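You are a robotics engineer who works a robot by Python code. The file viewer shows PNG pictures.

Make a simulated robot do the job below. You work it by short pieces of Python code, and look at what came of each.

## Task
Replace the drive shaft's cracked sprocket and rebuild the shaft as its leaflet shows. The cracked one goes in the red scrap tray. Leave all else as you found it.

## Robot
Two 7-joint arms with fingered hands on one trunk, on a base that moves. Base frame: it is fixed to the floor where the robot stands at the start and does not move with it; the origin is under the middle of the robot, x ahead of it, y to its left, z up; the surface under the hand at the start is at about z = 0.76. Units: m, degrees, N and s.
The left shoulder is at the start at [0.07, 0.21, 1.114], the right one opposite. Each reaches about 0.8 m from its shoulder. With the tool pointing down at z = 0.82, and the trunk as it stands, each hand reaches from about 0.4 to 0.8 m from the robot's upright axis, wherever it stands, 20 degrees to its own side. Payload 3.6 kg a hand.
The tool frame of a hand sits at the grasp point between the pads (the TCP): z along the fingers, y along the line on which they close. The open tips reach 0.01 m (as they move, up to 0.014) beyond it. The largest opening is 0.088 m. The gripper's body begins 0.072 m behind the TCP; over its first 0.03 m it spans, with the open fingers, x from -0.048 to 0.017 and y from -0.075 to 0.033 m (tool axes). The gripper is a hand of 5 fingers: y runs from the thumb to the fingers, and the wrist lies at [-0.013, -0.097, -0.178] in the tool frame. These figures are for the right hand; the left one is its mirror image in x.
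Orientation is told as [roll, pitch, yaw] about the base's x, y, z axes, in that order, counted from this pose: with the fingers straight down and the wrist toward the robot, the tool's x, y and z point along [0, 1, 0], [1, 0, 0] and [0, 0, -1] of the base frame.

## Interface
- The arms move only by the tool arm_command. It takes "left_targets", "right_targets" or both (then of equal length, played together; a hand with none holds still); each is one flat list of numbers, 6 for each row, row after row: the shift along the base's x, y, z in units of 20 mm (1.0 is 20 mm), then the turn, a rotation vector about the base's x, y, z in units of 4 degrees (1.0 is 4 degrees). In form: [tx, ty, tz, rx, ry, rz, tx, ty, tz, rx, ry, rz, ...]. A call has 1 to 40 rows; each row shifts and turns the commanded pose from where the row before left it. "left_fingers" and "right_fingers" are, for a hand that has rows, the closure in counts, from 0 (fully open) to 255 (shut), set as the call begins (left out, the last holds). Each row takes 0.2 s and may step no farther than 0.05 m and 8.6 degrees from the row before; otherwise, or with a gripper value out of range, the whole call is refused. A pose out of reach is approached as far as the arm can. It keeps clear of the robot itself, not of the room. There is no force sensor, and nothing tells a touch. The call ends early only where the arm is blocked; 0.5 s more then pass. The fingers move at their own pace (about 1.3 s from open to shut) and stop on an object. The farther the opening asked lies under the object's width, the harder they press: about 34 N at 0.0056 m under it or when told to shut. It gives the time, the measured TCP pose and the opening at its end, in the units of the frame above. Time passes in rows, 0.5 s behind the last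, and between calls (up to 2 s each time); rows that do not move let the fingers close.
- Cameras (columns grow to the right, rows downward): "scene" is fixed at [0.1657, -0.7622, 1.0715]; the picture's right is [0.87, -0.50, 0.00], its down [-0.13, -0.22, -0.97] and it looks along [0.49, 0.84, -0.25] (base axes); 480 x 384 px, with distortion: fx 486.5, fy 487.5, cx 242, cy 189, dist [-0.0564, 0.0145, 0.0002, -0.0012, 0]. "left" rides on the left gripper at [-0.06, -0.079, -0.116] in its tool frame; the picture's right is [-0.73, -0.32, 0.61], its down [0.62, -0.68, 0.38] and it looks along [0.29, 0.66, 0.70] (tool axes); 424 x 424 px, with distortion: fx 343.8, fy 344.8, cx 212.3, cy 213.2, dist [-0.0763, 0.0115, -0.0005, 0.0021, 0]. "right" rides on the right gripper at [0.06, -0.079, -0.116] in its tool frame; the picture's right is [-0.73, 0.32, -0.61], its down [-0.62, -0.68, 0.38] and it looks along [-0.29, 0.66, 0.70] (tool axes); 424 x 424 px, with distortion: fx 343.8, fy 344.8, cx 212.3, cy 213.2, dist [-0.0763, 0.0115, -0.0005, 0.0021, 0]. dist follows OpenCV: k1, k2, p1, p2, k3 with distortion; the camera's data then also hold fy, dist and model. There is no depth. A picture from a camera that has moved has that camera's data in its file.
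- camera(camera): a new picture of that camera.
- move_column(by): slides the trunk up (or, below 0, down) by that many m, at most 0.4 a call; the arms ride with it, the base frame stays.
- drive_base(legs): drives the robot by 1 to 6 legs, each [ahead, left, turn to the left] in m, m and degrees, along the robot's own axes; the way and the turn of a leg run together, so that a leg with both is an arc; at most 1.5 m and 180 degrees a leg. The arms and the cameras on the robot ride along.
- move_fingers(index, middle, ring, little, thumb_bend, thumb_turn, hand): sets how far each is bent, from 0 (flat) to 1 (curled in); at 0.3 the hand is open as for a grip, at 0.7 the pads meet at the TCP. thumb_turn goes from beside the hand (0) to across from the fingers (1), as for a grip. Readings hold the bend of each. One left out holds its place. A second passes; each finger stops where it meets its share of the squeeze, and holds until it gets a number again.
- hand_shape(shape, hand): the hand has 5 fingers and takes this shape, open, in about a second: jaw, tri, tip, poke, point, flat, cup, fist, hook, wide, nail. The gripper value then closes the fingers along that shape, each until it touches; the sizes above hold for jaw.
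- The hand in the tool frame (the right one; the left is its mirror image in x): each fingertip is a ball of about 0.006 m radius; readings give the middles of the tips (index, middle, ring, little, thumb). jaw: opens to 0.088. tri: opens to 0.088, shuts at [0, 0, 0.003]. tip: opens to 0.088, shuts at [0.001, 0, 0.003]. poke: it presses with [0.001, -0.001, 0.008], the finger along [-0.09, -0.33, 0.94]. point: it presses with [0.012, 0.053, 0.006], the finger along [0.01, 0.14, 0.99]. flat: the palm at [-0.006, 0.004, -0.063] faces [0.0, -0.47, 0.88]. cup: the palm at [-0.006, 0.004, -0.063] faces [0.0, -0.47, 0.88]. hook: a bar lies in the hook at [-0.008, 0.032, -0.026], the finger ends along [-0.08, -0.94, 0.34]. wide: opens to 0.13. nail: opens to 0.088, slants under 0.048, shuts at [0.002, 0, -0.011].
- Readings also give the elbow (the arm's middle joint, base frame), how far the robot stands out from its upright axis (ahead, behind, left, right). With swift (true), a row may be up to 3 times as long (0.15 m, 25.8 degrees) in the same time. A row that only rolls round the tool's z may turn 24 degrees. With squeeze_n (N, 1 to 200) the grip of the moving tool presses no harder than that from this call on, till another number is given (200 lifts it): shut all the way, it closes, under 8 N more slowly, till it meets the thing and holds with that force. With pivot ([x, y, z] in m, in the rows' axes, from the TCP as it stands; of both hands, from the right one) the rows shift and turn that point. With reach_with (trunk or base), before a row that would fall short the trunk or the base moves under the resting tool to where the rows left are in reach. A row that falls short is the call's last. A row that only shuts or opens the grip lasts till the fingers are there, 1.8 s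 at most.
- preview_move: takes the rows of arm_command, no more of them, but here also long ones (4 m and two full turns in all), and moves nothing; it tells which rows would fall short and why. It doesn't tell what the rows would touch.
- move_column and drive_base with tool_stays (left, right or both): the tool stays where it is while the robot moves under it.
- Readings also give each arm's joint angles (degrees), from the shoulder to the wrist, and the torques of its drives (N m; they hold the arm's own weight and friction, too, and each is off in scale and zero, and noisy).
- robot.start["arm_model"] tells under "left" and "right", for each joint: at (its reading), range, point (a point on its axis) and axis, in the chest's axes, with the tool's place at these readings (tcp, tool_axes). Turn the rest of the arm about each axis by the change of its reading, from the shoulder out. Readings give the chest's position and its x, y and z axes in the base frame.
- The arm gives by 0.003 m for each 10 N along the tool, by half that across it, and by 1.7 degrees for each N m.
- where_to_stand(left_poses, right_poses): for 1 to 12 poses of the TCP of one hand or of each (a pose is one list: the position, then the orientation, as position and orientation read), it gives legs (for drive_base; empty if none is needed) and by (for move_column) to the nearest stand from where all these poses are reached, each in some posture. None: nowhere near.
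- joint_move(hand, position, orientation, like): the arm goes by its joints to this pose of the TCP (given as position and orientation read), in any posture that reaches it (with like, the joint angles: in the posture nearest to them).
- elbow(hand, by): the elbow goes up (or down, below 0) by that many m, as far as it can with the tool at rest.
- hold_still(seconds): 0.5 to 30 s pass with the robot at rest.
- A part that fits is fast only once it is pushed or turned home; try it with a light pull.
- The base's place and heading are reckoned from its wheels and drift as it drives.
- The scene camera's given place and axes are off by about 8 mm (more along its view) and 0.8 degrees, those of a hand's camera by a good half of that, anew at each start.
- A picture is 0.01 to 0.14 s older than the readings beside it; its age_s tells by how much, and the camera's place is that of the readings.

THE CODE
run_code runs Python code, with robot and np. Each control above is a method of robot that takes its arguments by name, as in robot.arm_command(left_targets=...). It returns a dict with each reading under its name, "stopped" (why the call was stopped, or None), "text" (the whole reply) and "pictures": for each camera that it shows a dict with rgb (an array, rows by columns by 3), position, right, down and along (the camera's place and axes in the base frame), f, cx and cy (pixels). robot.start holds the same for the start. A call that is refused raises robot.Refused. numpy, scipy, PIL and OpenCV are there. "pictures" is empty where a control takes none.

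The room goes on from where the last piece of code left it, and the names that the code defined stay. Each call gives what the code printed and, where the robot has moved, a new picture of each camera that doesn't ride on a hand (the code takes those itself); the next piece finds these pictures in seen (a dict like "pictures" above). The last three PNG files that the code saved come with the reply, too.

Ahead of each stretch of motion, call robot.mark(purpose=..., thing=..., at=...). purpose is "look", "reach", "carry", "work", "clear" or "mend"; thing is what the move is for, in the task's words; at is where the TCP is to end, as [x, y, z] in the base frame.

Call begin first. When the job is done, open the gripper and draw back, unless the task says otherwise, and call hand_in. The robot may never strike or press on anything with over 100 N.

Request:
begin()

```text
The code runs in /workdir/runs/start0.
t: 0.0
left_position: [0.5491, 0.1446, 1.0195]
left_orientation: [0.0, 0.1, 0.1]
left_opening: 0.0875
left_shape: jaw
left_bend: [0.3, 0.3, 0.3, 0.3, 0.3, 0.97]
left_fingertips: [[-0.0047, 0.0493, 0.0021], [0.009, 0.05, 0.0029], [0.0233, 0.05, -0.0006], [0.0357, 0.048, -0.0166], [0.0, -0.0501, 0.0013]]
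left_joint angles: [100.6, 45.1, -87.7, 109.5, 66.8, -80.9, 65.9]
left_joint torques: [13.86, -1.63, 6.92, -0.54, -0.58, 0.23, 0.01]
left_elbow: [0.3053, 0.4074, 1.1572]
right_position: [0.4842, -0.2967, 1.064]
right_orientation: [0.0, 0.1, 0.0]
right_opening: 0.0876
right_shape: jaw
right_bend: [0.3, 0.3, 0.3, 0.3, 0.3, 0.97]
right_fingertips: [[0.0052, 0.0484, 0.0025], [-0.0092, 0.0498, 0.0034], [-0.0236, 0.0501, -0.0002], [-0.036, 0.0478, -0.0153], [-0.0004, -0.0504, 0.0011]]
right_joint angles: [-11.7, 125.7, 18.8, 118.9, 95.8, -48.8, 47.8]
right_joint torques: [7.36, 6.97, 4.91, -3.28, -0.27, 0.39, -0.02]
right_elbow: [0.1326, -0.4547, 1.2894]
trunk travel left (down, up): [-0.65, 0.29]
robot x, y, heading: [0.001, 0.0041, -0.1]
stands out: [0.614, 0.267, 0.47, 0.533]
chest position: [0.0027, 0.0003, 1.1147]
chest axes: [[1.0, 0.0, -0.0025], [0.0, 1.0, 0.0004], [0.0025, -0.0004, 1.0]]
at 0 s; pictures: scene
```

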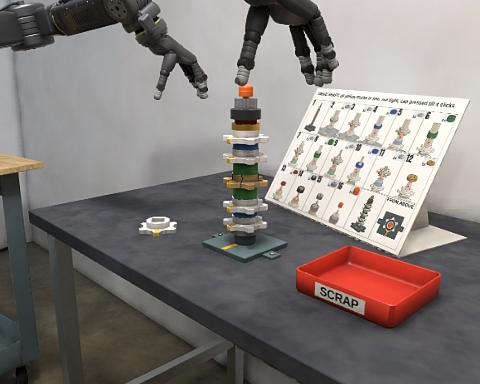

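```python
from PIL import Image
import cv2, json
print(robot.start.keys())
print(robot.start['arm_model'])
P={}
for c in ['scene','left','right']:
    r=robot.camera(camera=c)
    p=r['pictures'][c]; P[c]=p
    print(c,{k:v for k,v in p.items() if k!='rgb'})
def save(img,name,s=2,box=None):
    im=Image.fromarray(img)
    if box: im=im.crop(box)
    im=im.resize((int(im.width*s),int(im.height*s)),Image.LANCZOS); im.save(name)
save(P['scene']['rgb'],'s.png',3)
save(P['left']['rgb'],'l.png',2)
save(P['right']['rgb'],'r.png',2)
```

```text
dict_keys(['stopped', 'text', 't', 'left_position', 'left_orientation', 'left_opening', 'left_shape', 'left_bend', 'left_fingertips', 'left_joint angles', 'left_joint torques', 'left_elbow', 'right_position', 'right_orientation', 'right_opening', 'right_shape', 'right_bend', 'right_fingertips', 'right_joint angles', 'right_joint torques', 'right_elbow', 'trunk travel left (down, up)', 'robot x, y, heading', 'stands out', 'chest position', 'chest axes', 'pictures', 'arm_model'])
{'left': {'at': [100.63, 45.08, -87.69, 109.47, 66.76, -80.94, 65.92], 'range': [[-66.0, 170.0], [-23.0, 147.0], [-147.0, 147.0], [2.0, 144.0], [-164.0, 164.0], [-81.0, 81.0], [-172.0, 172.0]], 'point': [[0.0672, 0.1428, 0.0003], [0.0672, 0.2108, 0.0002], [0.131, 0.2759, 0.0123], [0.3, 0.4075, 0.0456], [0.3646, 0.3361, 0.062], [0.4471, 0.1576, 0.0854], [0.4804, 0.1577, 0.0416]], 'axis': [[0.0, -1.0, 0.0004], [-0.187, 0.0004, 0.9824], [-0.6936, -0.7082, -0.1317], [0.2149, -0.0289, -0.9762], [-0.417, 0.9012, -0.1185], [-0.7267, -0.4089, -0.552], [-0.6048, -0.0003, 0.7964]], 'slides': [False, False, False, False, False, False, False], 'tcp': [0.5447, 0.1451, -0.092], 'tool_axes': [[-0.001, 1.0, -0.0004], [1.0, 0.001, 0.0037], [0.0037, -0.0004, -1.0]]}, 'right': {'at':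 [-11.66, 125.74, 18.79, 118.93, 95.81, -48.81, 47.76], 'range': [[-66.0, 170.0], [-23.0, 147.0], [-147.0, 147.0], [2.0, 144.0], [-164.0, 164.0], [-81.0, 81.0], [-172.0, 172.0]], 'point': [[0.0672, -0.1419, 0.0004], [0.0672, -0.2098, 0.0004], [0.0779, -0.2845, 0.0531], [0.1315, -0.4533, 0.178], [0.2229, -0.4194, 0.1732], [0.3816, -0.309, 0.13], [0.4148, -0.309, 0.0862]], 'axis': [[0.0, -1.0, 0.0004], [-0.9799, 0.0001, 0.1997], [0.1166, -0.8115, 0.5726], [-0.1621, 0.5533, 0.8171], [0.8011, 0.5572, -0.2184], [0.5896, -0.672, 0.4481], [0.605, -0.0001, -0.7962]], 'slides': [False, False, False, False, False, False, False], 'tcp': [0.4792, -0.2964, -0.0475], 'tool_axes': [[-0.0001, 1.0, -0.0002], [1.0, 0.0001, 0.004], [0.004, -0.0002, -1.0]]}}
scene {'position': array([ 0.1657, -0.7622,  1.0715]), 'right': array([ 0.8651, -0.5016,  0.    ]), 'down': array([-0.1258, -0.2169, -0.9681]), 'along': array([ 0.4856,  0.8374, -0.2508]), 'f': 486.5, 'cx': 242.0, 'cy': 189.0, 'fy': 487.5, 'dist': array([-0.0564,  0.0145,  0.0002, -0.0012,  0.    ]), 'model': 'radial', 'age_s': 0.114}
left {'position': array([0.4706, 0.0842, 1.1335]), 'right': array([-0.3224, -0.7269, -0.6064]), 'down': array([-0.6832,  0.622 , -0.3824]), 'along': array([ 0.6553,  0.291 , -0.6971]), 'f': 343.8, 'cx': 212.3, 'cy': 213.2, 'fy': 344.8, 'dist': array([-0.0763,  0.0115, -0.0005,  0.0021,  0.    ]), 'model': 'radial', 'age_s': 0.104}
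right {'position': array([ 0.4061, -0.2372,  1.1804]), 'right': array([ 0.3215, -0.7262,  0.6077]), 'down': array([-0.6819, -0.6228, -0.3836]), 'along': array([ 0.657 , -0.2911, -0.6954]), 'f': 343.8, 'cx': 212.3, 'cy': 213.2, 'fy': 344.8, 'dist': array([-0.0763,  0.0115, -0.0005,  0.0021,  0.    ]), 'model': 'radial', 'age_s': 0.081}
at 0 s; pictures: s.png, l.png, r.png
```

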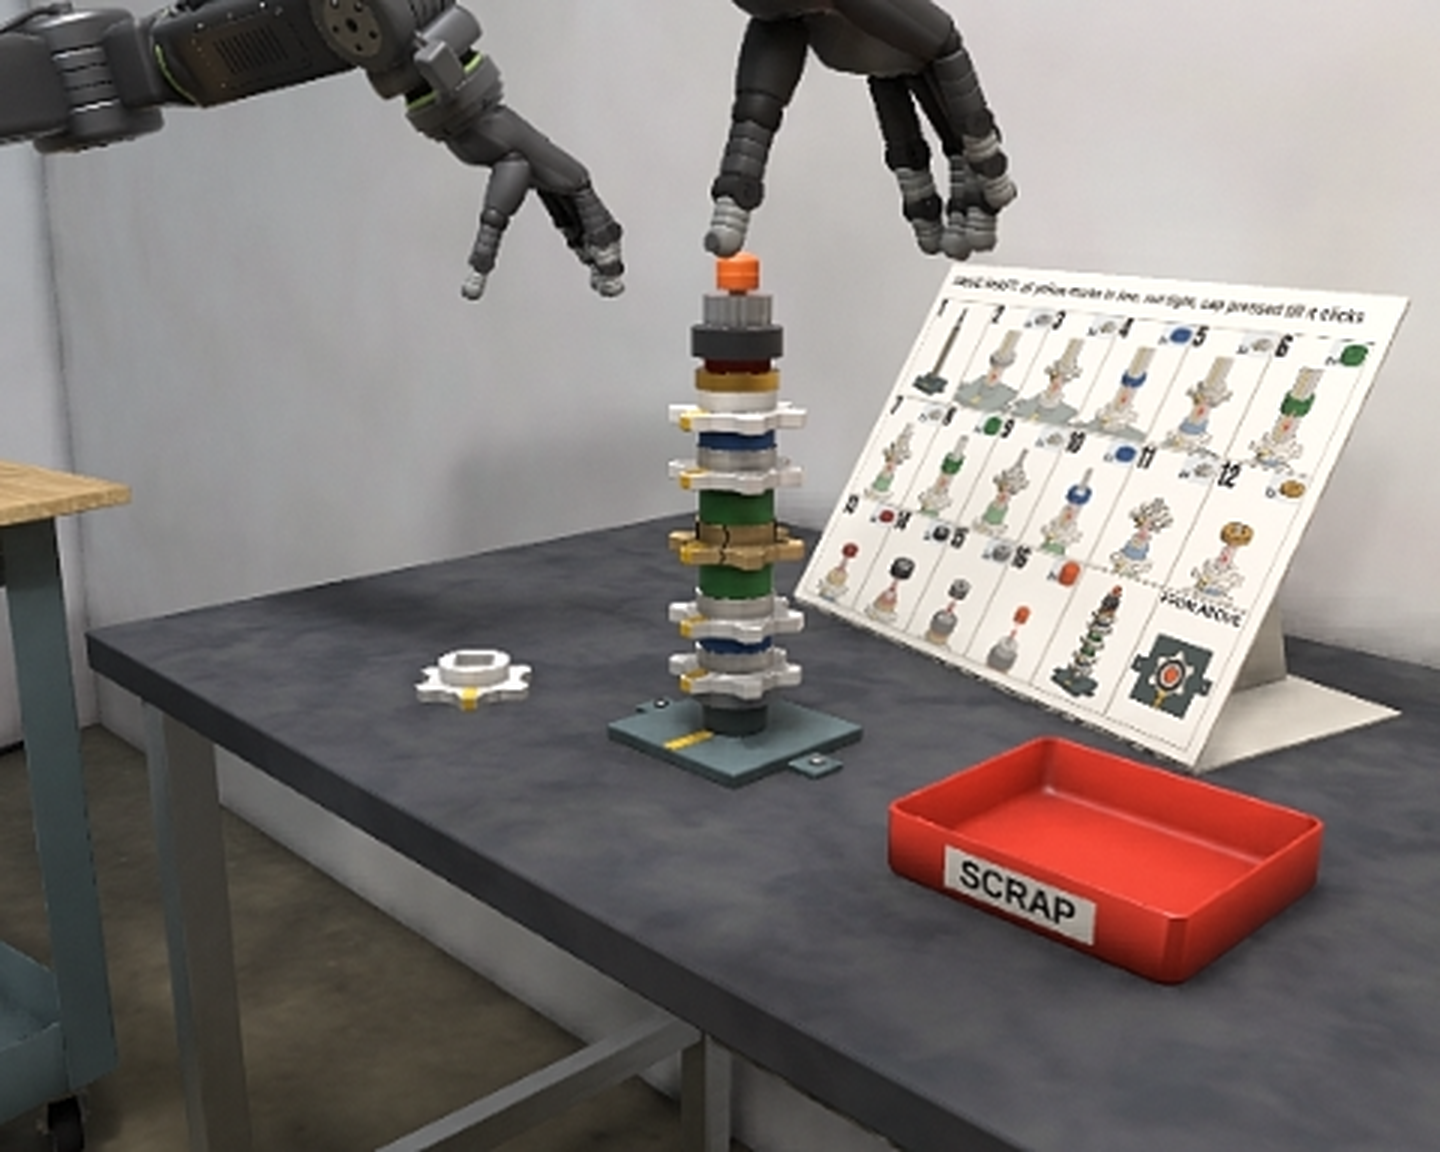

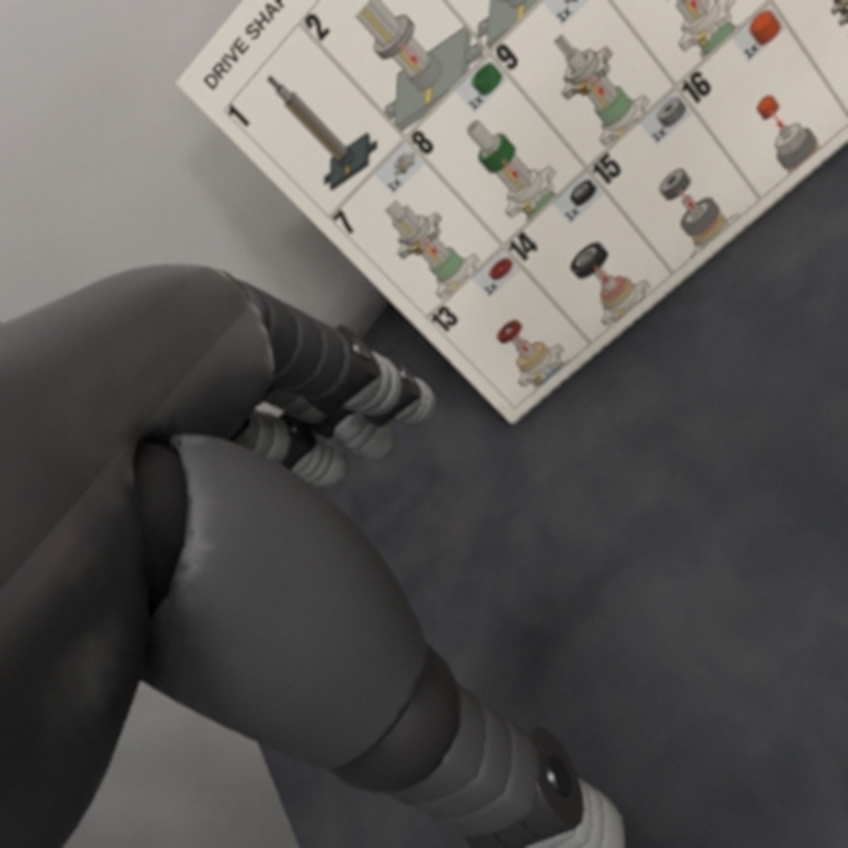

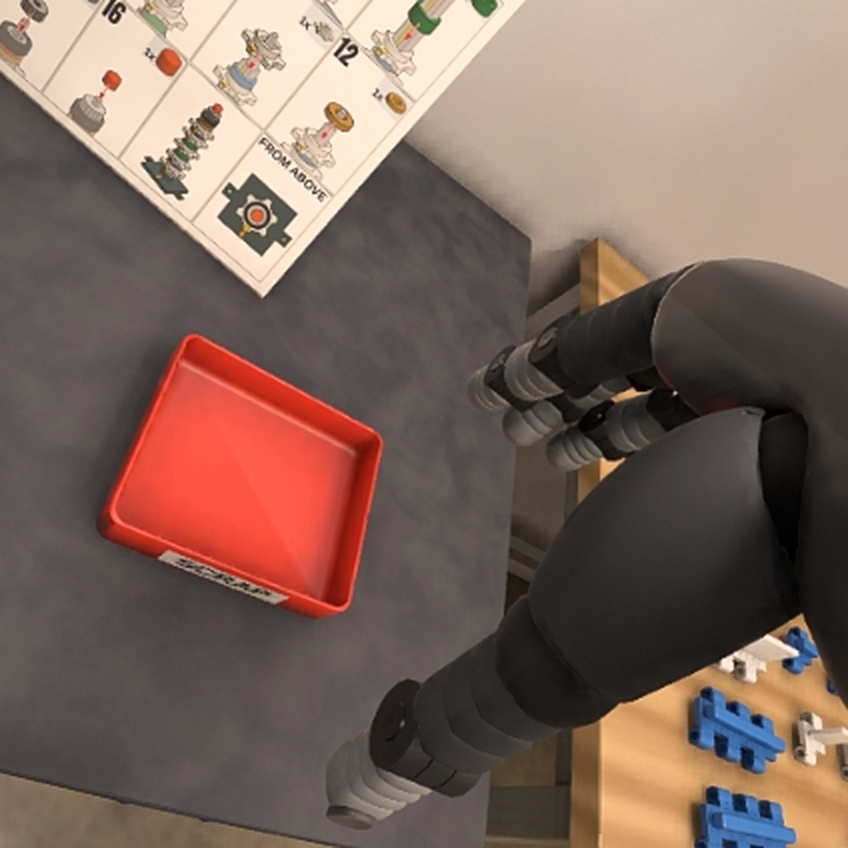

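```python
def avgpic(c,n=6):
    ims=[]
    for i in range(n):
        p=robot.camera(camera=c)['pictures'][c]; ims.append(p['rgb'].astype(float))
    p=dict(p); p['rgb']=np.clip(np.mean(ims,0),0,255).round().astype(np.uint8); p['std']=np.std(ims,0).mean()
    return p
S0=avgpic('scene',8); print(S0['std'])
save(S0['rgb'],'a.png',7,(195,75,300,270))
save(S0['rgb'],'b.png',7,(260,80,480,265))
save(S0['rgb'],'c.png',12,(125,200,195,250))
```

```text
0.686100163885746
at 0 s; pictures: a.png, b.png, c.png
```

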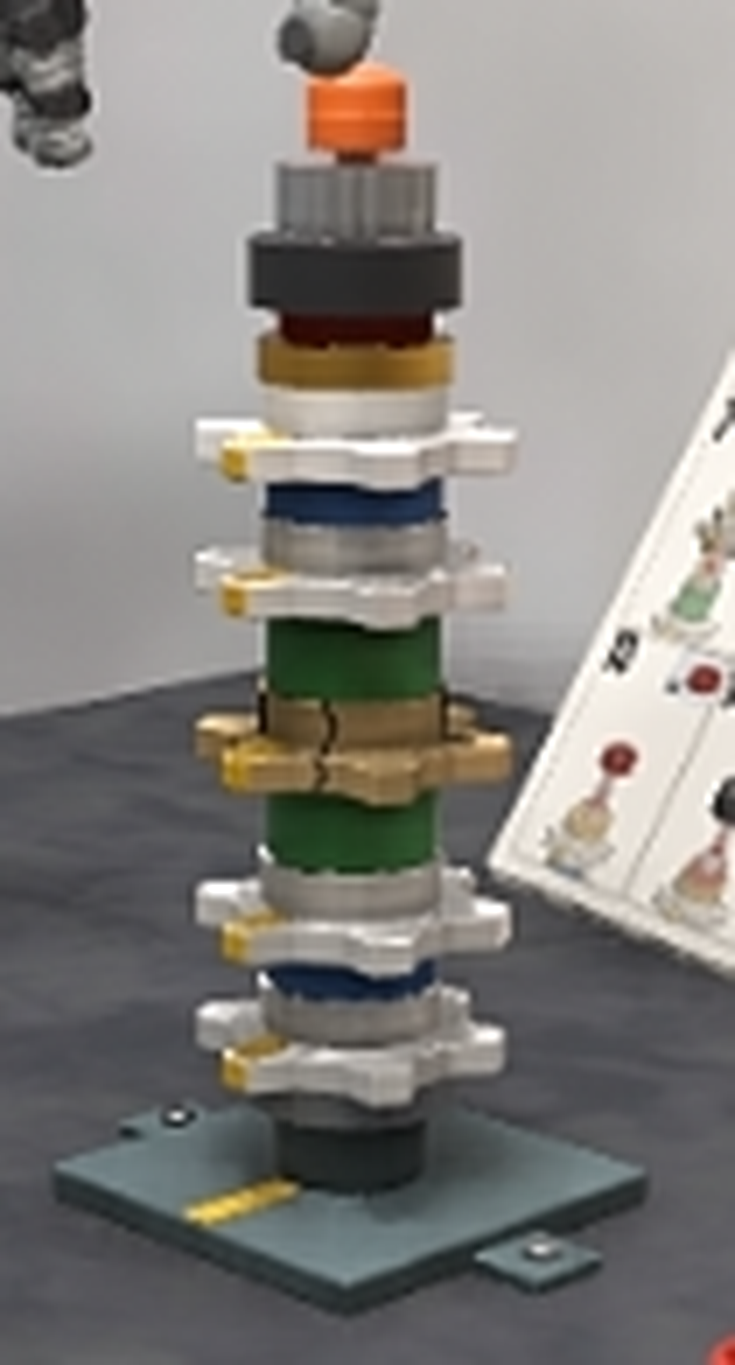

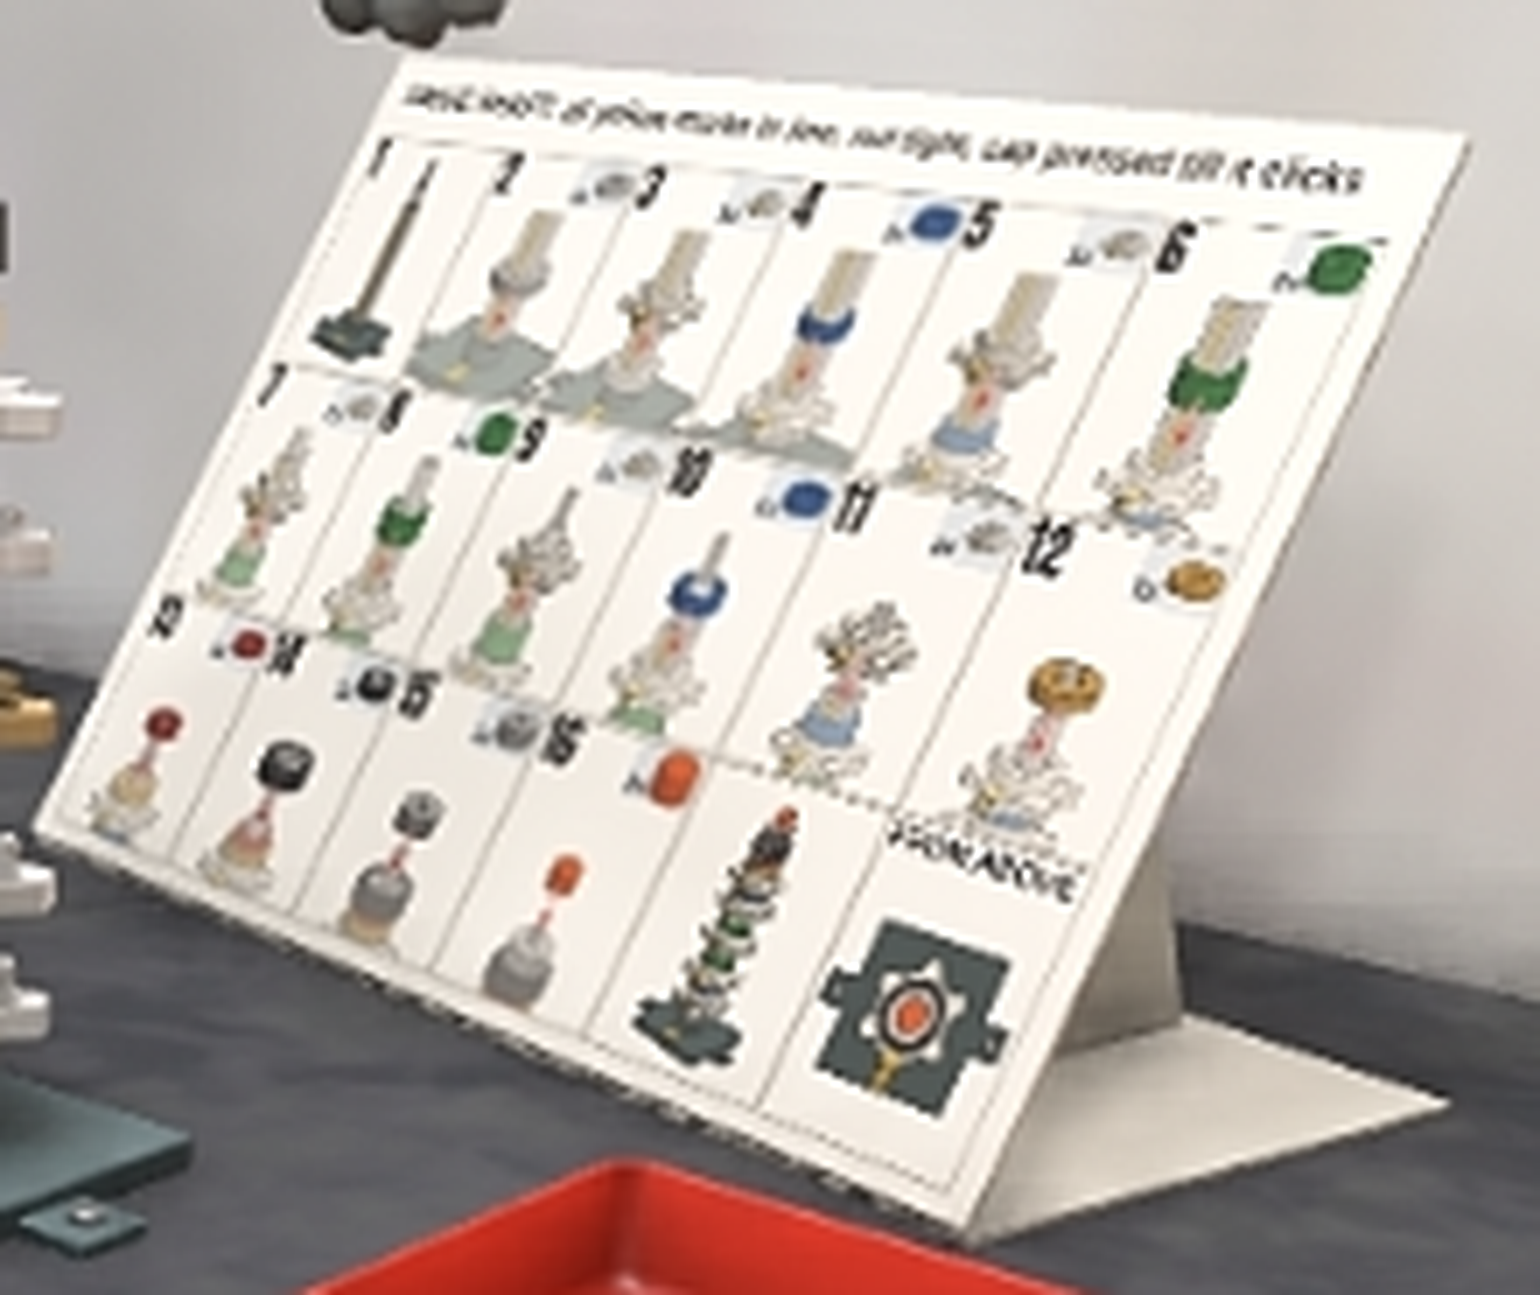

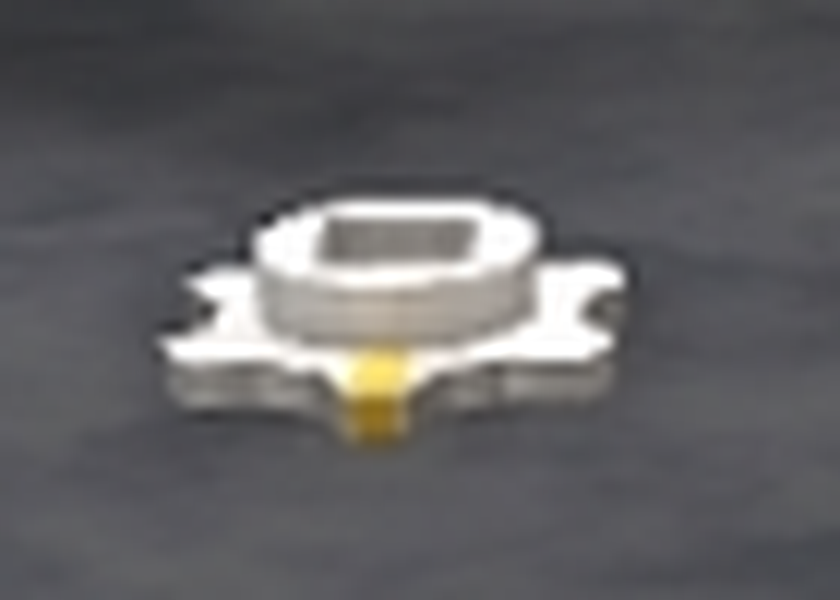

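```python
from scipy.spatial.transform import Rotation as Rot
def Kof(p): return np.array([[p['f'],0,p['cx']],[0,p['fy'],p['cy']],[0,0,1.]])
def Rof(p): return np.array([p['right'],p['down'],p['along']])
def ray(p,u,v):
    x=cv2.undistortPoints(np.array([[[u,v]]],float),Kof(p),np.array(p['dist']))[0,0]
    d=Rof(p).T@np.array([x[0],x[1],1.]); return d/np.linalg.norm(d)
def onz(p,u,v,z):
    d=ray(p,u,v); o=np.array(p['position']); return o+d*(z-o[2])/d[2]
def proj(p,X):
    X=np.atleast_2d(np.array(X,float)); Y=(X-np.array(p['position']))@Rof(p).T
    uv,_=cv2.projectPoints(Y,np.zeros(3),np.zeros(3),Kof(p),np.array(p['dist'])); return uv[:,0]
def A(x,y): return (195+x/7-.5,75+y/7-.5)
for n,uv in dict(bl=A(55,1195),bf=A(347,1315),br=A(648,1200),spare=(125+395/12,200+370/12),tl=(30,211),leafL=(265,200),leafR=(398,257),trayF=(392,327),trayL=(297,287),trayR=(439,295)).items():
    print(n,onz(S0,*uv,0.76).round(4))
R0=avgpic('right',4); L0=avgpic('left',4)
for n,uv in dict(leafR=(132,148),tabcorner=(265,119),tabfr=(244,424),tabf=(0,387),t1=(52,266),t2=(172,306),t3=(95,168),t4=(190,218)).items(): print('R',n,onz(R0,*uv,0.76).round(4))
for n,uv in dict(leafL=(257,212),e=(148,424),e2=(129,372)).items(): print('L',n,onz(L0,*uv,0.76).round(4))
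def tri(ps,uvs):
    Am=np.zeros((3,3));b=np.zeros(3)
    for p,uv in zip(ps,uvs):
        d=ray(p,*uv);M=np.eye(3)-np.outer(d,d);Am+=M;b+=M@np.array(p['position'])
    X=np.linalg.solve(Am,b); return X,[ (proj(p,X)[0]-uv).round(1) for p,uv in zip(ps,uvs)]
print(tri([S0,R0],[(398,256.5),(131.5,148)]))
print(tri([S0,L0],[(264.5,199.5),(257,211.5)]))
print(tri([S0,L0],[(317,87.5),(88,40.5)]))
```

```text
bl [ 0.5099 -0.029   0.76  ]
bf [ 0.5351 -0.1319  0.76  ]
br [ 0.6374 -0.1071  0.76  ]
spare [0.4689 0.0824 0.76  ]
tl [0.2708 0.345  0.76  ]
leafL [0.764  0.1618 0.76  ]
leafR [ 0.7677 -0.243   0.76  ]
trayF [ 0.5903 -0.3968  0.76  ]
trayL [ 0.5557 -0.2477  0.76  ]
trayR [ 0.7115 -0.3702  0.76  ]
R leafR [ 0.7967 -0.238   0.76  ]
R tabcorner [ 1.1634 -0.4335  0.76  ]
R tabfr [ 0.5292 -0.5964  0.76  ]
R tabf [ 0.4335 -0.2853  0.76  ]
R t1 [ 0.5658 -0.2543  0.76  ]
R t2 [ 0.6155 -0.4177  0.76  ]
R t3 [ 0.7192 -0.2164  0.76  ]
R t4 [ 0.762  -0.3807  0.76  ]
L leafL [0.7675 0.1779 0.76  ]
L e [0.6007 0.4597 0.76  ]
L e2 [0.6831 0.4772 0.76  ]
(array([ 0.78710758, -0.23407757,  0.75866386]), [array([ 4. , -2.7]), array([-4.6,  2.2])])
(array([0.77262489, 0.17849212, 0.75551209]), [array([-0.2,  0.2]), array([-0.2, -0.5])])
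(array([0.92533043, 0.1824614 , 1.01893173]), [array([ 0.7, -1.8]), array([2.6, 3.2])])
at 0 s; pictures: none, as the robot has not moved
```

```python
from scipy.optimize import least_squares
AM=robot.start['arm_model']
R00=np.array([[0,1,0],[1,0,0],[0,0,-1.]]).T
def Rori(o): return Rot.from_euler('xyz',o,degrees=True).as_matrix()@R00
def ori(R): return Rot.from_matrix(R@R00.T).as_euler('xyz',degrees=True)
CH=np.array(robot.start['chest position']); CA=np.array(robot.start['chest axes']).T
def fk(h,q,dz=0,full=False):
    m=AM[h]; R=np.eye(3); t=np.zeros(3); pts=[]
    for i in range(7):
        a=np.array(m['axis'][i]); a=a/np.linalg.norm(a); p=np.array(m['point'][i])
        pts.append(CH+[0,0,dz]+CA@(R@p+t))
        Ri=Rot.from_rotvec(a*np.radians(q[i]-m['at'][i])).as_matrix()
        t=R@(p-Ri@p)+t; R=R@Ri
    P_=CH+[0,0,dz]+CA@(R@np.array(m['tcp'])+t); Rt=CA@R@np.array(m['tool_axes']).T
    return (P_,Rt,pts) if full else (P_,Rt)
def ik(h,p,R,q0=None,dz=0,w=0.002):
    m=AM[h]; lo,hi=np.array(m['range']).T
    q0=np.clip(np.array(m['at'] if q0 is None else q0,float),lo+.01,hi-.01)
    mid=(lo+hi)/2;hw=(hi-lo)/2
    def f(q):
        P_,Rt=fk(h,q,dz)
        return np.r_[(P_-p)*10,Rot.from_matrix(Rt@R.T).as_rotvec(),w*((q-mid)/hw)**3,0.00001*(q-q0)]
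    s=least_squares(f,q0,bounds=(lo,hi),max_nfev=60)
    e=f(s.x); return s.x,np.linalg.norm(e[:3])*100,np.degrees(np.linalg.norm(e[3:6])),np.min(np.minimum(s.x-lo,hi-s.x))
for h in ['left','right']:
    print(fk(h,AM[h]['at'])[0],ori(fk(h,AM[h]['at'])[1]))
C=np.array([0.572,-0.068])
def zat(p,v,xy):
    from scipy.optimize import brentq
    return brentq(lambda z:proj(p,[xy[0],xy[1],z])[0,1]-v,0.6,1.3)
dirc=C-S0['position'][:2]; dirc/=np.linalg.norm(dirc)
for n,y,r in [('captop',85,.0115),('capbot',155,.0115),('nuttop',168,.019),('nutbot',240,.019),('darktop',243,.025),('darkbot',316,.025),('redbot',345,.018),('brasstop',348,.023),('brassbot',390,.023),('hubbot',436,.0215),('bluebot',528,.0215),('hub2bot',575,.0215),('greenbot',703,.0215),('hub3bot',752,.0215),('green2bot',875,.0215),('hub4bot',922,.0215),('blue2bot',1003,.0215),('hub5bot',1047,.0215),('bossbot',1192,.018)]:
    print(n,round(zat(S0,A(0,y)[1],C-dirc*r),4))
print(proj(S0,[[*C,0.77],[*C,1.03]]),A(350,1170),A(357,100))
save(avgpic('left',6)['rgb'],'a.png',6,(100,0,300,200))
save(avgpic('left',6)['rgb'],'b.png',6,(230,0,424,200))
save(avgpic('right',6)['rgb'],'c.png',5,(0,0,260,150))
```

```text
[0.54717    0.1454368  1.02139629] [ 3.72933275e-05 -6.87656857e-02  5.72816540e-02]
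[ 0.48178125 -0.296081    1.06588344] [ 0.01146203 -0.08594446  0.00568943]
captop 1.035
capbot 1.0192
nuttop 1.0168
nutbot 1.0005
darktop 1.0004
darkbot 0.9839
redbot 0.9764
brasstop 0.9763
brassbot 0.9667
hubbot 0.9559
bluebot 0.9344
hub2bot 0.9233
greenbot 0.8927
hub3bot 0.8808
green2bot 0.8506
hub4bot 0.839
blue2bot 0.8186
hub5bot 0.8075
bossbot 0.7688
[[243.86003854 240.44478641]
 [243.99263164  89.45918666]] (244.5, 241.64285714285714) (245.5, 88.78571428571429)
at 0 s; pictures: a.png, b.png, c.png
```

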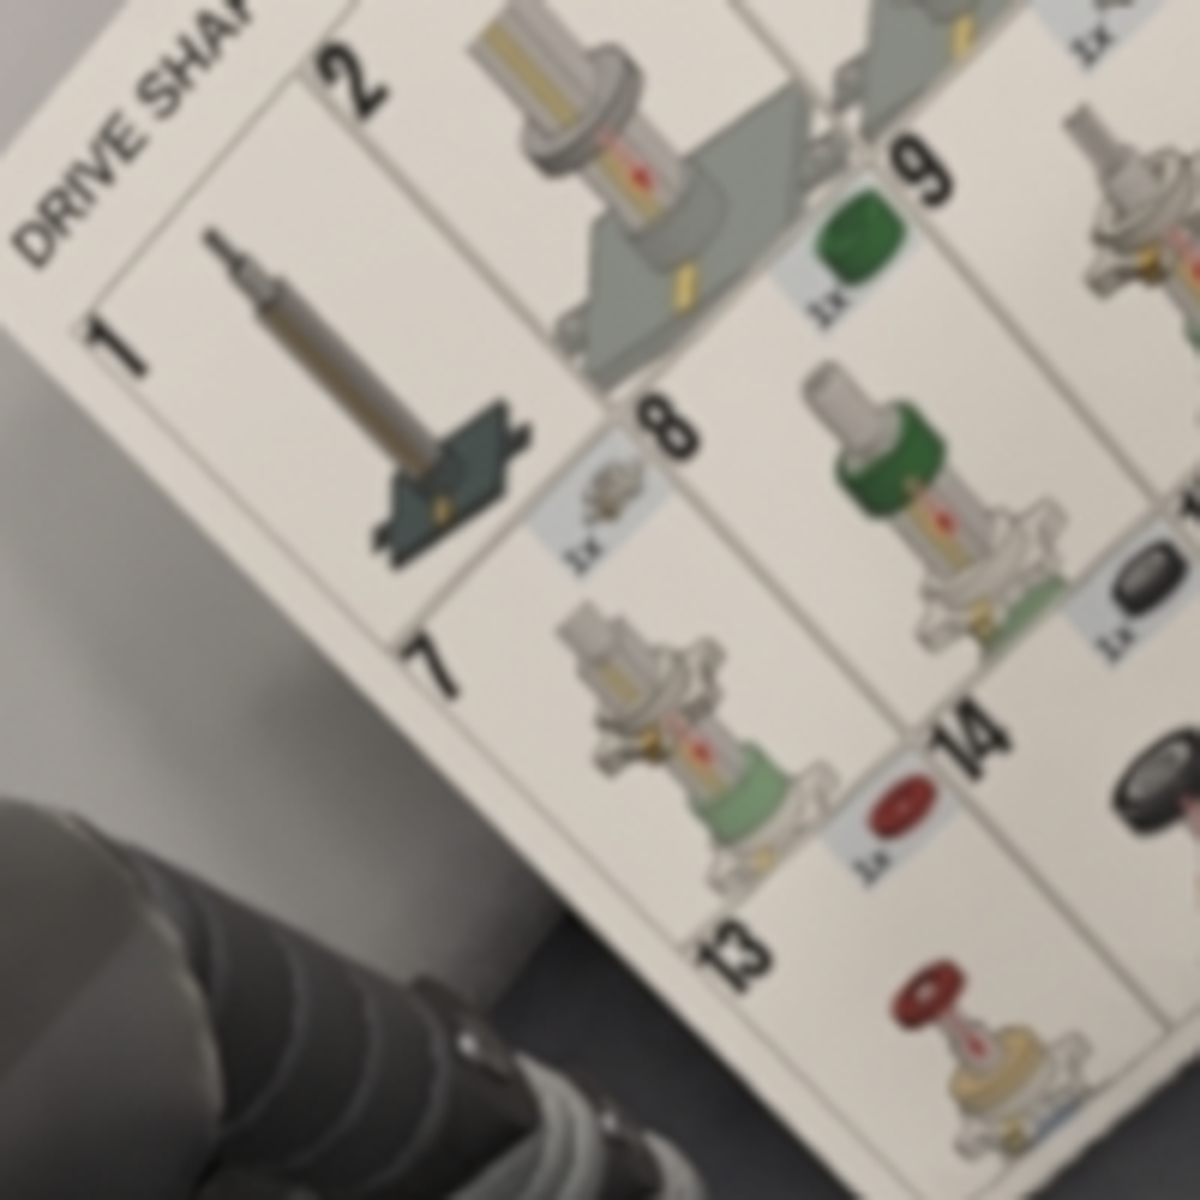

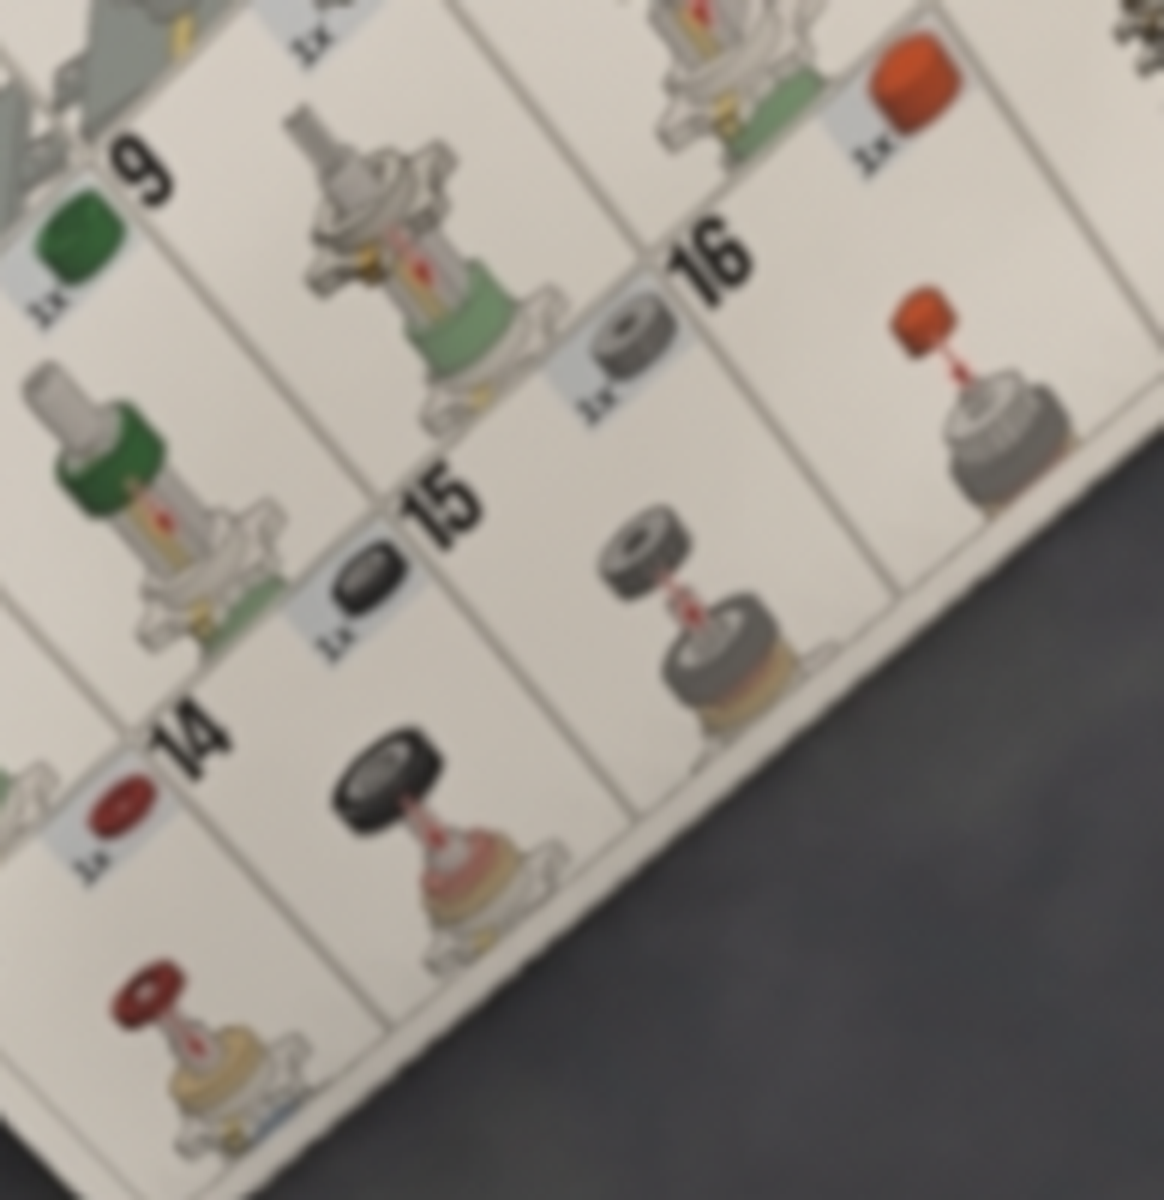

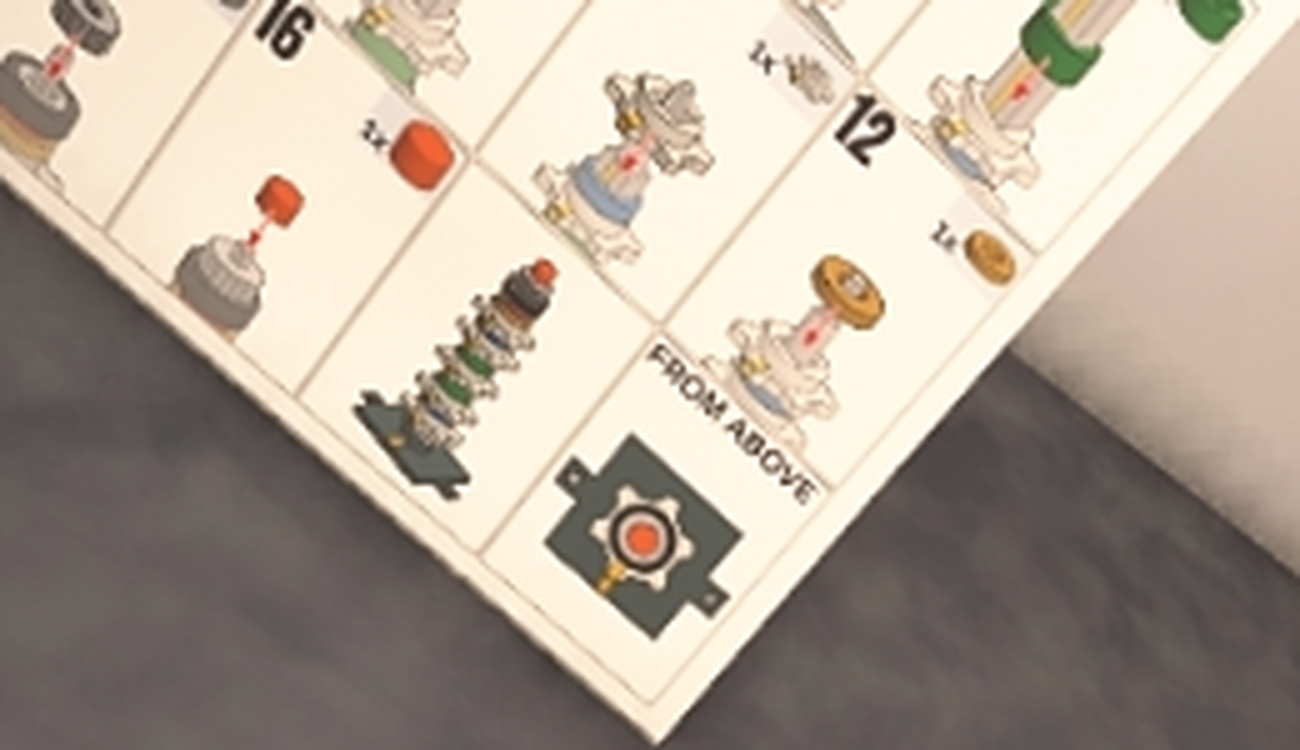

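```python
def scan(h,p,roll,yaws,dz):
    out=[];
    i0=int(np.argmin(np.abs(np.array(yaws))))
    res={}
    for rng in [range(i0,len(yaws)),range(i0,-1,-1)]:
        q=None
        for i in rng:
            q,ep,er,mg=ik(h,np.array(p),Rori([roll,0,yaws[i]]),q,dz); res[i]=(ep,er,mg,q)
    print(h,p,roll,dz,' '.join(f"{yaws[i]}:{'%.0f'%res[i][2] if res[i][0]<1.5 and res[i][1]<0.7 else 'X'}" for i in range(len(yaws))))
    return res
import time
t0=time.time()
for dz in [0,0.1,0.2,0.28]:
    scan('right',[0.572,-0.068,1.01],0,list(range(-90,181,30)),dz)
    scan('right',[0.50,-0.2,0.775],0,list(range(-60,121,30)),dz)
    scan('left',[0.572,-0.068,1.05],-38,list(range(-90,61,30)),dz)
    scan('left',[0.572,-0.068,0.89],-38,list(range(-90,61,30)),dz)
    scan('left',[0.6,0.25,0.775],-38,list(range(-90,61,30)),dz)
    print(time.time()-t0)
```

```text
right [0.572, -0.068, 1.01] 0 0 -90:X -60:X -30:X 0:X 30:0 60:0 90:X 120:X 150:X 180:X
right [0.5, -0.2, 0.775] 0 0 -60:X -30:X 0:X 30:0 60:0 90:X 120:X
left [0.572, -0.068, 1.05] -38 0 -90:X -60:5 -30:28 0:27 30:15 60:7
left [0.572, -0.068, 0.89] -38 0 -90:X -60:12 -30:38 0:32 30:6 60:X
left [0.6, 0.25, 0.775] -38 0 -90:X -60:X -30:17 0:55 30:47 60:12
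5.687363862991333
right [0.572, -0.068, 1.01] 0 0.1 -90:X -60:X -30:X 0:X 30:X 60:X 90:X 120:X 150:X 180:X
right [0.5, -0.2, 0.775] 0 0.1 -60:1 -30:1 0:19 30:38 60:36 90:23 120:9
left [0.572, -0.068, 1.05] -38 0.1 -90:X -60:11 -30:36 0:30 30:8 60:0
left [0.572, -0.068, 0.89] -38 0.1 -90:X -60:X -30:41 0:41 30:11 60:1
left [0.6, 0.25, 0.775] -38 0.1 -90:X -60:X -30:X 0:35 30:0 60:0
12.029755115509033
right [0.572, -0.068, 1.01] 0 0.2 -90:X -60:X -30:X 0:X 30:X 60:X 90:X 120:X 150:X 180:X
right [0.5, -0.2, 0.775] 0 0.2 -60:10 -30:19 0:35 30:49 60:42 90:22 120:X
left [0.572, -0.068, 1.05] -38 0.2 -90:X -60:12 -30:42 0:36 30:7 60:X
left [0.572, -0.068, 0.89] -38 0.2 -90:X -60:X -30:32 0:39 30:26 60:8
left [0.6, 0.25, 0.775] -38 0.2 -90:X -60:X -30:X 0:X 30:46 60:39
18.409918308258057
right [0.572, -0.068, 1.01] 0 0.28 -90:X -60:X -30:X 0:X 30:X 60:X 90:X 120:X 150:X 180:X
right [0.5, -0.2, 0.775] 0 0.28 -60:X -30:X 0:X 30:X 60:X 90:X 120:X
left [0.572, -0.068, 1.05] -38 0.28 -90:X -60:X -30:40 0:44 30:13 60:3
left [0.572, -0.068, 0.89] -38 0.28 -90:X -60:X -30:X 0:29 30:21 60:4
left [0.6, 0.25, 0.775] -38 0.28 -90:X -60:X -30:X 0:X 30:X 60:X
25.111489057540894
at 0 s; pictures: none, as the robot has not moved
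```

```python
def rod(a,th):
    K=np.array([[0,-a[2],a[1]],[a[2],0,-a[0]],[-a[1],a[0],0]]); return np.eye(3)+np.sin(th)*K+(1-np.cos(th))*K@K
MM={h:dict(ax=np.array(AM[h]['axis'])/np.linalg.norm(AM[h]['axis'],axis=1)[:,None],pt=np.array(AM[h]['point']),at=np.array(AM[h]['at']),rg=np.array(AM[h]['range']),tcp=np.array(AM[h]['tcp']),ta=np.array(AM[h]['tool_axes']).T) for h in AM}
def fkj(h,q,dz=0):
    m=MM[h];R=np.eye(3);t=np.zeros(3);ps=[];axs=[]
    for i in range(7):
        p=m['pt'][i];ps.append(R@p+t);axs.append(R@m['ax'][i])
        Ri=rod(m['ax'][i],np.radians(q[i]-m['at'][i]));t=R@(p-Ri@p)+t;R=R@Ri
    P_=R@m['tcp']+t;ps=np.array(ps);axs=np.array(axs)
    J=np.r_[np.cross(axs,P_-ps).T,axs.T]
    return CH+[0,0,dz]+P_,R@m['ta'],J,ps+CH+[0,0,dz]
def ik(h,p,R,q0,dz=0,it=80):
    m=MM[h];lo,hi=m['rg'].T;q=np.array(q0,float)
    for k in range(it):
        P_,Rt,J,ps=fkj(h,q,dz)
        e=np.r_[p-P_,Rot.from_matrix(R@Rt.T).as_rotvec()*0.3];J=J.copy();J[3:]*=0.3
        Ji=J.T@np.linalg.inv(J@J.T+1e-4*np.eye(6))
        g=np.exp(-(q-lo)/15)-np.exp(-(hi-q)/15)
        dq=np.degrees(Ji@e)+(np.eye(7)-np.linalg.pinv(J)@J)@g*(12 if k<it-8 else 0)
        dq*=min(1,15/(np.abs(dq).max()+1e-9)); q=np.clip(q+dq,lo,hi)
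    P_,Rt,J,ps=fkj(h,q,dz)
    return q,np.linalg.norm(p-P_)*1000,np.degrees(Rot.from_matrix(R@Rt.T).magnitude()),np.min(np.minimum(q-lo,hi-q)),ps[3]
rng=np.random.default_rng(0)
def ikbest(h,p,R,dz,n=4):
    best=None
    seeds=[MM[h]['at'],[30,40,-40 if h=='left' else 40,90,0,0,0],[30,60,0,90,60,-40,40],[30,60,0,90,-60,40,-40]]
    for s in seeds[:n]:
        r=ik(h,np.array(p),R,s,dz,50)
        sc=r[3] if r[1]<1.5 and r[2]<.7 else -r[1]
        if best is None or sc>best[0]: best=(sc,r)
    return best
for dz in [0,0.12,0.24]:
    for h,p,roll,yaws in [('right',[0.572,-0.068,1.01],0,range(-90,181,30)),('right',[0.572,-0.068,0.89],38,range(-60,91,30)),('right',[0.572,-0.068,1.05],38,range(-60,91,30))]:
        print(dz,h,p,roll,' '.join(f"{y}:{ikbest(h,p,Rori([roll,0,y]),dz)[0]:.0f}" for y in yaws))
def rows_to(p0,R0,p1,R1,n):
    dp=(np.array(p1)-p0)/n/0.02; dr=np.degrees(Rot.from_matrix(R1@R0.T).as_rotvec())/n/4
    return list(np.tile(np.r_[dp,dr],n))
st=robot.start
for y in [0,30,60,90]:
    r=robot.preview_move(right_targets=rows_to(np.array(st['right_position']),Rori(st['right_orientation']),[0.572,-0.068,1.08],Rori([0,0,y]),12))
    print(y,r['text'])
```

```text
0 right [0.572, -0.068, 1.01] 0 -90:-58 -60:2 -30:12 0:20 30:24 60:24 90:14 120:-20 150:-141 180:-164
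0 right [0.572, -0.068, 0.89] 38 -60:9 -30:12 0:33 30:30 60:8 90:-75
0 right [0.572, -0.068, 1.05] 38 -60:12 -30:20 0:28 30:24 60:1 90:-115
0.12 right [0.572, -0.068, 1.01] 0 -90:-19 -60:5 -30:13 0:20 30:25 60:28 90:19 120:3 150:-98 180:-123
0.12 right [0.572, -0.068, 0.89] 38 -60:9 -30:20 0:39 30:33 60:5 90:-18
0.12 right [0.572, -0.068, 1.05] 38 -60:10 -30:17 0:31 30:29 60:7 90:-89
0.24 right [0.572, -0.068, 1.01] 0 -90:-8 -60:5 -30:13 0:21 30:27 60:37 90:22 120:3 150:-41 180:-61
0.24 right [0.572, -0.068, 0.89] 38 -60:22 -30:36 0:47 30:32 60:-47 90:-58
0.24 right [0.572, -0.068, 1.05] 38 -60:7 -30:14 0:35 30:32 60:8 90:-39
0 right hand would fall short: row 12 (row 12: joint 1, 2, 6 at its end (1 is at the shoulder); short by 0.021 m and 0.0 degrees; another posture of the arm reaches the last pose; with reach_with the robot looks for a place from which the rows are in reach)
right fingertips at the last pose, as now bent (base frame): [[0.62, -0.063, 1.078], [0.621, -0.077, 1.077], [0.621, -0.091, 1.08], [0.619, -0.104, 1.096], [0.521, -0.068, 1.079]]
30 every row is in reach
right fingertips at the last pose, as now bent (base frame): [[0.611, -0.039, 1.078], [0.619, -0.051, 1.077], [0.626, -0.063, 1.08], [0.63, -0.075, 1.096], [0.528, -0.093, 1.079]]
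60 every row is in reach
right fingertips at the last pose, as now bent (base frame): [[0.591, -0.023, 1.078], [0.604, -0.029, 1.077], [0.616, -0.036, 1.08], [0.626, -0.044, 1.096], [0.546, -0.111, 1.079]]
90 right hand would fall short: row 11, 12 (row 11: joint 1, 2 at its end (1 is at the shoulder); short by 0.003 m and 1.0 degrees; another posture of the arm reaches the last pose; with reach_with the robot looks for a place from which the rows are in reach)
right fingertips at the last pose, as now bent (base frame): [[0.566, -0.019, 1.078], [0.58, -0.018, 1.077], [0.594, -0.018, 1.08], [0.607, -0.02, 1.096], [0.571, -0.118, 1.079]]
at 0 s; pictures: scene
```

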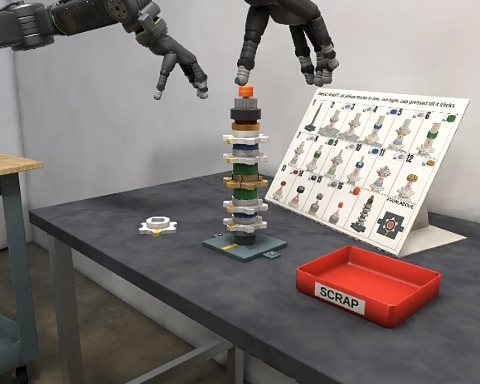

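```python
np.set_printoptions(precision=4,suppress=True,linewidth=170)
for dz in [0.15]:
    for h,p,roll,yaws in [('right',[0.572,-0.068,1.01],0,range(-60,121,30)),('right',[0.5,-0.2,0.775],0,[0,30,60]),('right',[0.572,-0.068,0.89],38,[-16,0,14,44]),('right',[0.65,-0.32,0.79],38,[-16,0,14]),
       ('left',[0.572,-0.068,1.05],-38,[-46,-16,14]),('left',[0.572,-0.068,0.89],-38,[-46,-16,14]),('left',[0.6,0.25,0.775],-38,[-16,14,36]),('left',[0.47,0.08,0.775],-38,[-16,14,36])]:
        for y in yaws:
            sc,r=ikbest(h,p,Rori([roll,0,y]),dz); print(h,p,roll,y,round(sc),r[0].round(0),r[4].round(2))
```

```text
right [0.572, -0.068, 1.01] 0 -60 5 [ 109.   -0. -136.   79.  -88.   76.  -47.] [ 0.37 -0.19  1.35]
right [0.572, -0.068, 1.01] 0 -30 13 [ 108.   12. -129.   93. -110.   68.  -62.] [ 0.37 -0.25  1.34]
right [0.572, -0.068, 1.01] 0 0 20 [  98.   27. -114.   99. -126.   61.  -92.] [ 0.35 -0.33  1.29]
right [0.572, -0.068, 1.01] 0 30 25 [ 77.  36. -87.  97.  57. -56.  38.] [ 0.33 -0.37  1.21]
right [0.572, -0.068, 1.01] 0 60 29 [ 75.  36. -82.  87.  85. -52. -12.] [ 0.33 -0.37  1.2 ]
right [0.572, -0.068, 1.01] 0 90 20 [ 81.  29. -90.  70. 116. -61. -59.] [ 0.35 -0.33  1.22]
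right [0.572, -0.068, 1.01] 0 120 4 [  91.   15. -113.   48.  -35.   77.   80.] [ 0.37 -0.26  1.26]
right [0.5, -0.2, 0.775] 0 0 27 [ 16.  34. -43.  92.  10. -54.  46.] [ 0.16 -0.37  1.02]
right [0.5, -0.2, 0.775] 0 30 42 [ 21.  41. -48.  87.  42. -39.   4.] [ 0.18 -0.39  1.04]
right [0.5, -0.2, 0.775] 0 60 44 [ 37.  44. -67.  76.  87. -37. -48.] [ 0.23 -0.4   1.08]
right [0.572, -0.068, 0.89] 38 -16 34 [ 25.  26. -42.  94.  19. -47.  75.] [ 0.21 -0.33  1.02]
right [0.572, -0.068, 0.89] 38 0 42 [ 32.  31. -48.  87.  45. -39.  50.] [ 0.23 -0.35  1.04]
right [0.572, -0.068, 0.89] 38 14 42 [ 39.  32. -52.  79.  72. -39.  21.] [ 0.25 -0.35  1.06]
right [0.572, -0.068, 0.89] 38 44 22 [ 55.  23. -65.  48. 112. -59. -30.] [ 0.32 -0.3   1.11]
right [0.65, -0.32, 0.79] 38 -16 9 [ 48.  22. -31.  11. 108. -35. -37.] [ 0.3  -0.31  1.09]
right [0.65, -0.32, 0.79] 38 0 -44 [ 46.  21. -10.  17.  84. -52. -41.] [ 0.3  -0.32  1.08]
right [0.65, -0.32, 0.79] 38 14 -74 [ 45.  25. -25.  23.  95. -60. -44.] [ 0.29 -0.33  1.08]
left [0.572, -0.068, 1.05] -38 -46 29 [ 77.  16. -82.  62. 117. -52.  -3.] [0.37 0.27 1.2 ]
left [0.572, -0.068, 1.05] -38 -16 46 [ 79.  26. -89.  88.  70. -35.  65.] [0.35 0.32 1.21]
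left [0.572, -0.068, 1.05] -38 14 24 [ 83.  22. -96. 100.  34. -57. 124.] [0.36 0.3  1.23]
left [0.572, -0.068, 0.89] -38 -46 27 [ 61.   4. -75.  35. 117. -52. -29.] [0.34 0.2  1.12]
left [0.572, -0.068, 0.89] -38 -16 42 [ 63.  19. -94.  70.  68. -20.  54.] [0.34 0.28 1.13]
left [0.572, -0.068, 0.89] -38 14 34 [ 55.  18. -86.  83.  12. -47. 117.] [0.32 0.28 1.09]
left [0.6, 0.25, 0.775] -38 -16 -15 [  55.   20. -118.    8.   13.   54.  119.] [0.3  0.29 1.08]
left [0.6, 0.25, 0.775] -38 14 53 [ 30.  34. -46.  55.  88. -19.   7.] [0.22 0.37 1.05]
left [0.6, 0.25, 0.775] -38 36 47 [ 35.  40. -68.  68.  -2. -23. 125.] [0.22 0.39 1.06]
left [0.47, 0.08, 0.775] -38 -16 61 [ 28.  38. -65.  81.  79. -20.  11.] [0.2  0.38 1.04]
left [0.47, 0.08, 0.775] -38 14 49 [ 28.  39. -77.  93. -13. -32. 123.] [0.2  0.38 1.04]
left [0.47, 0.08, 0.775] -38 36 34 [ -5.  11. -29.  95. -24. -42.  94.] [0.07 0.26 0.96]
at 0 s; pictures: none, as the robot has not moved
```

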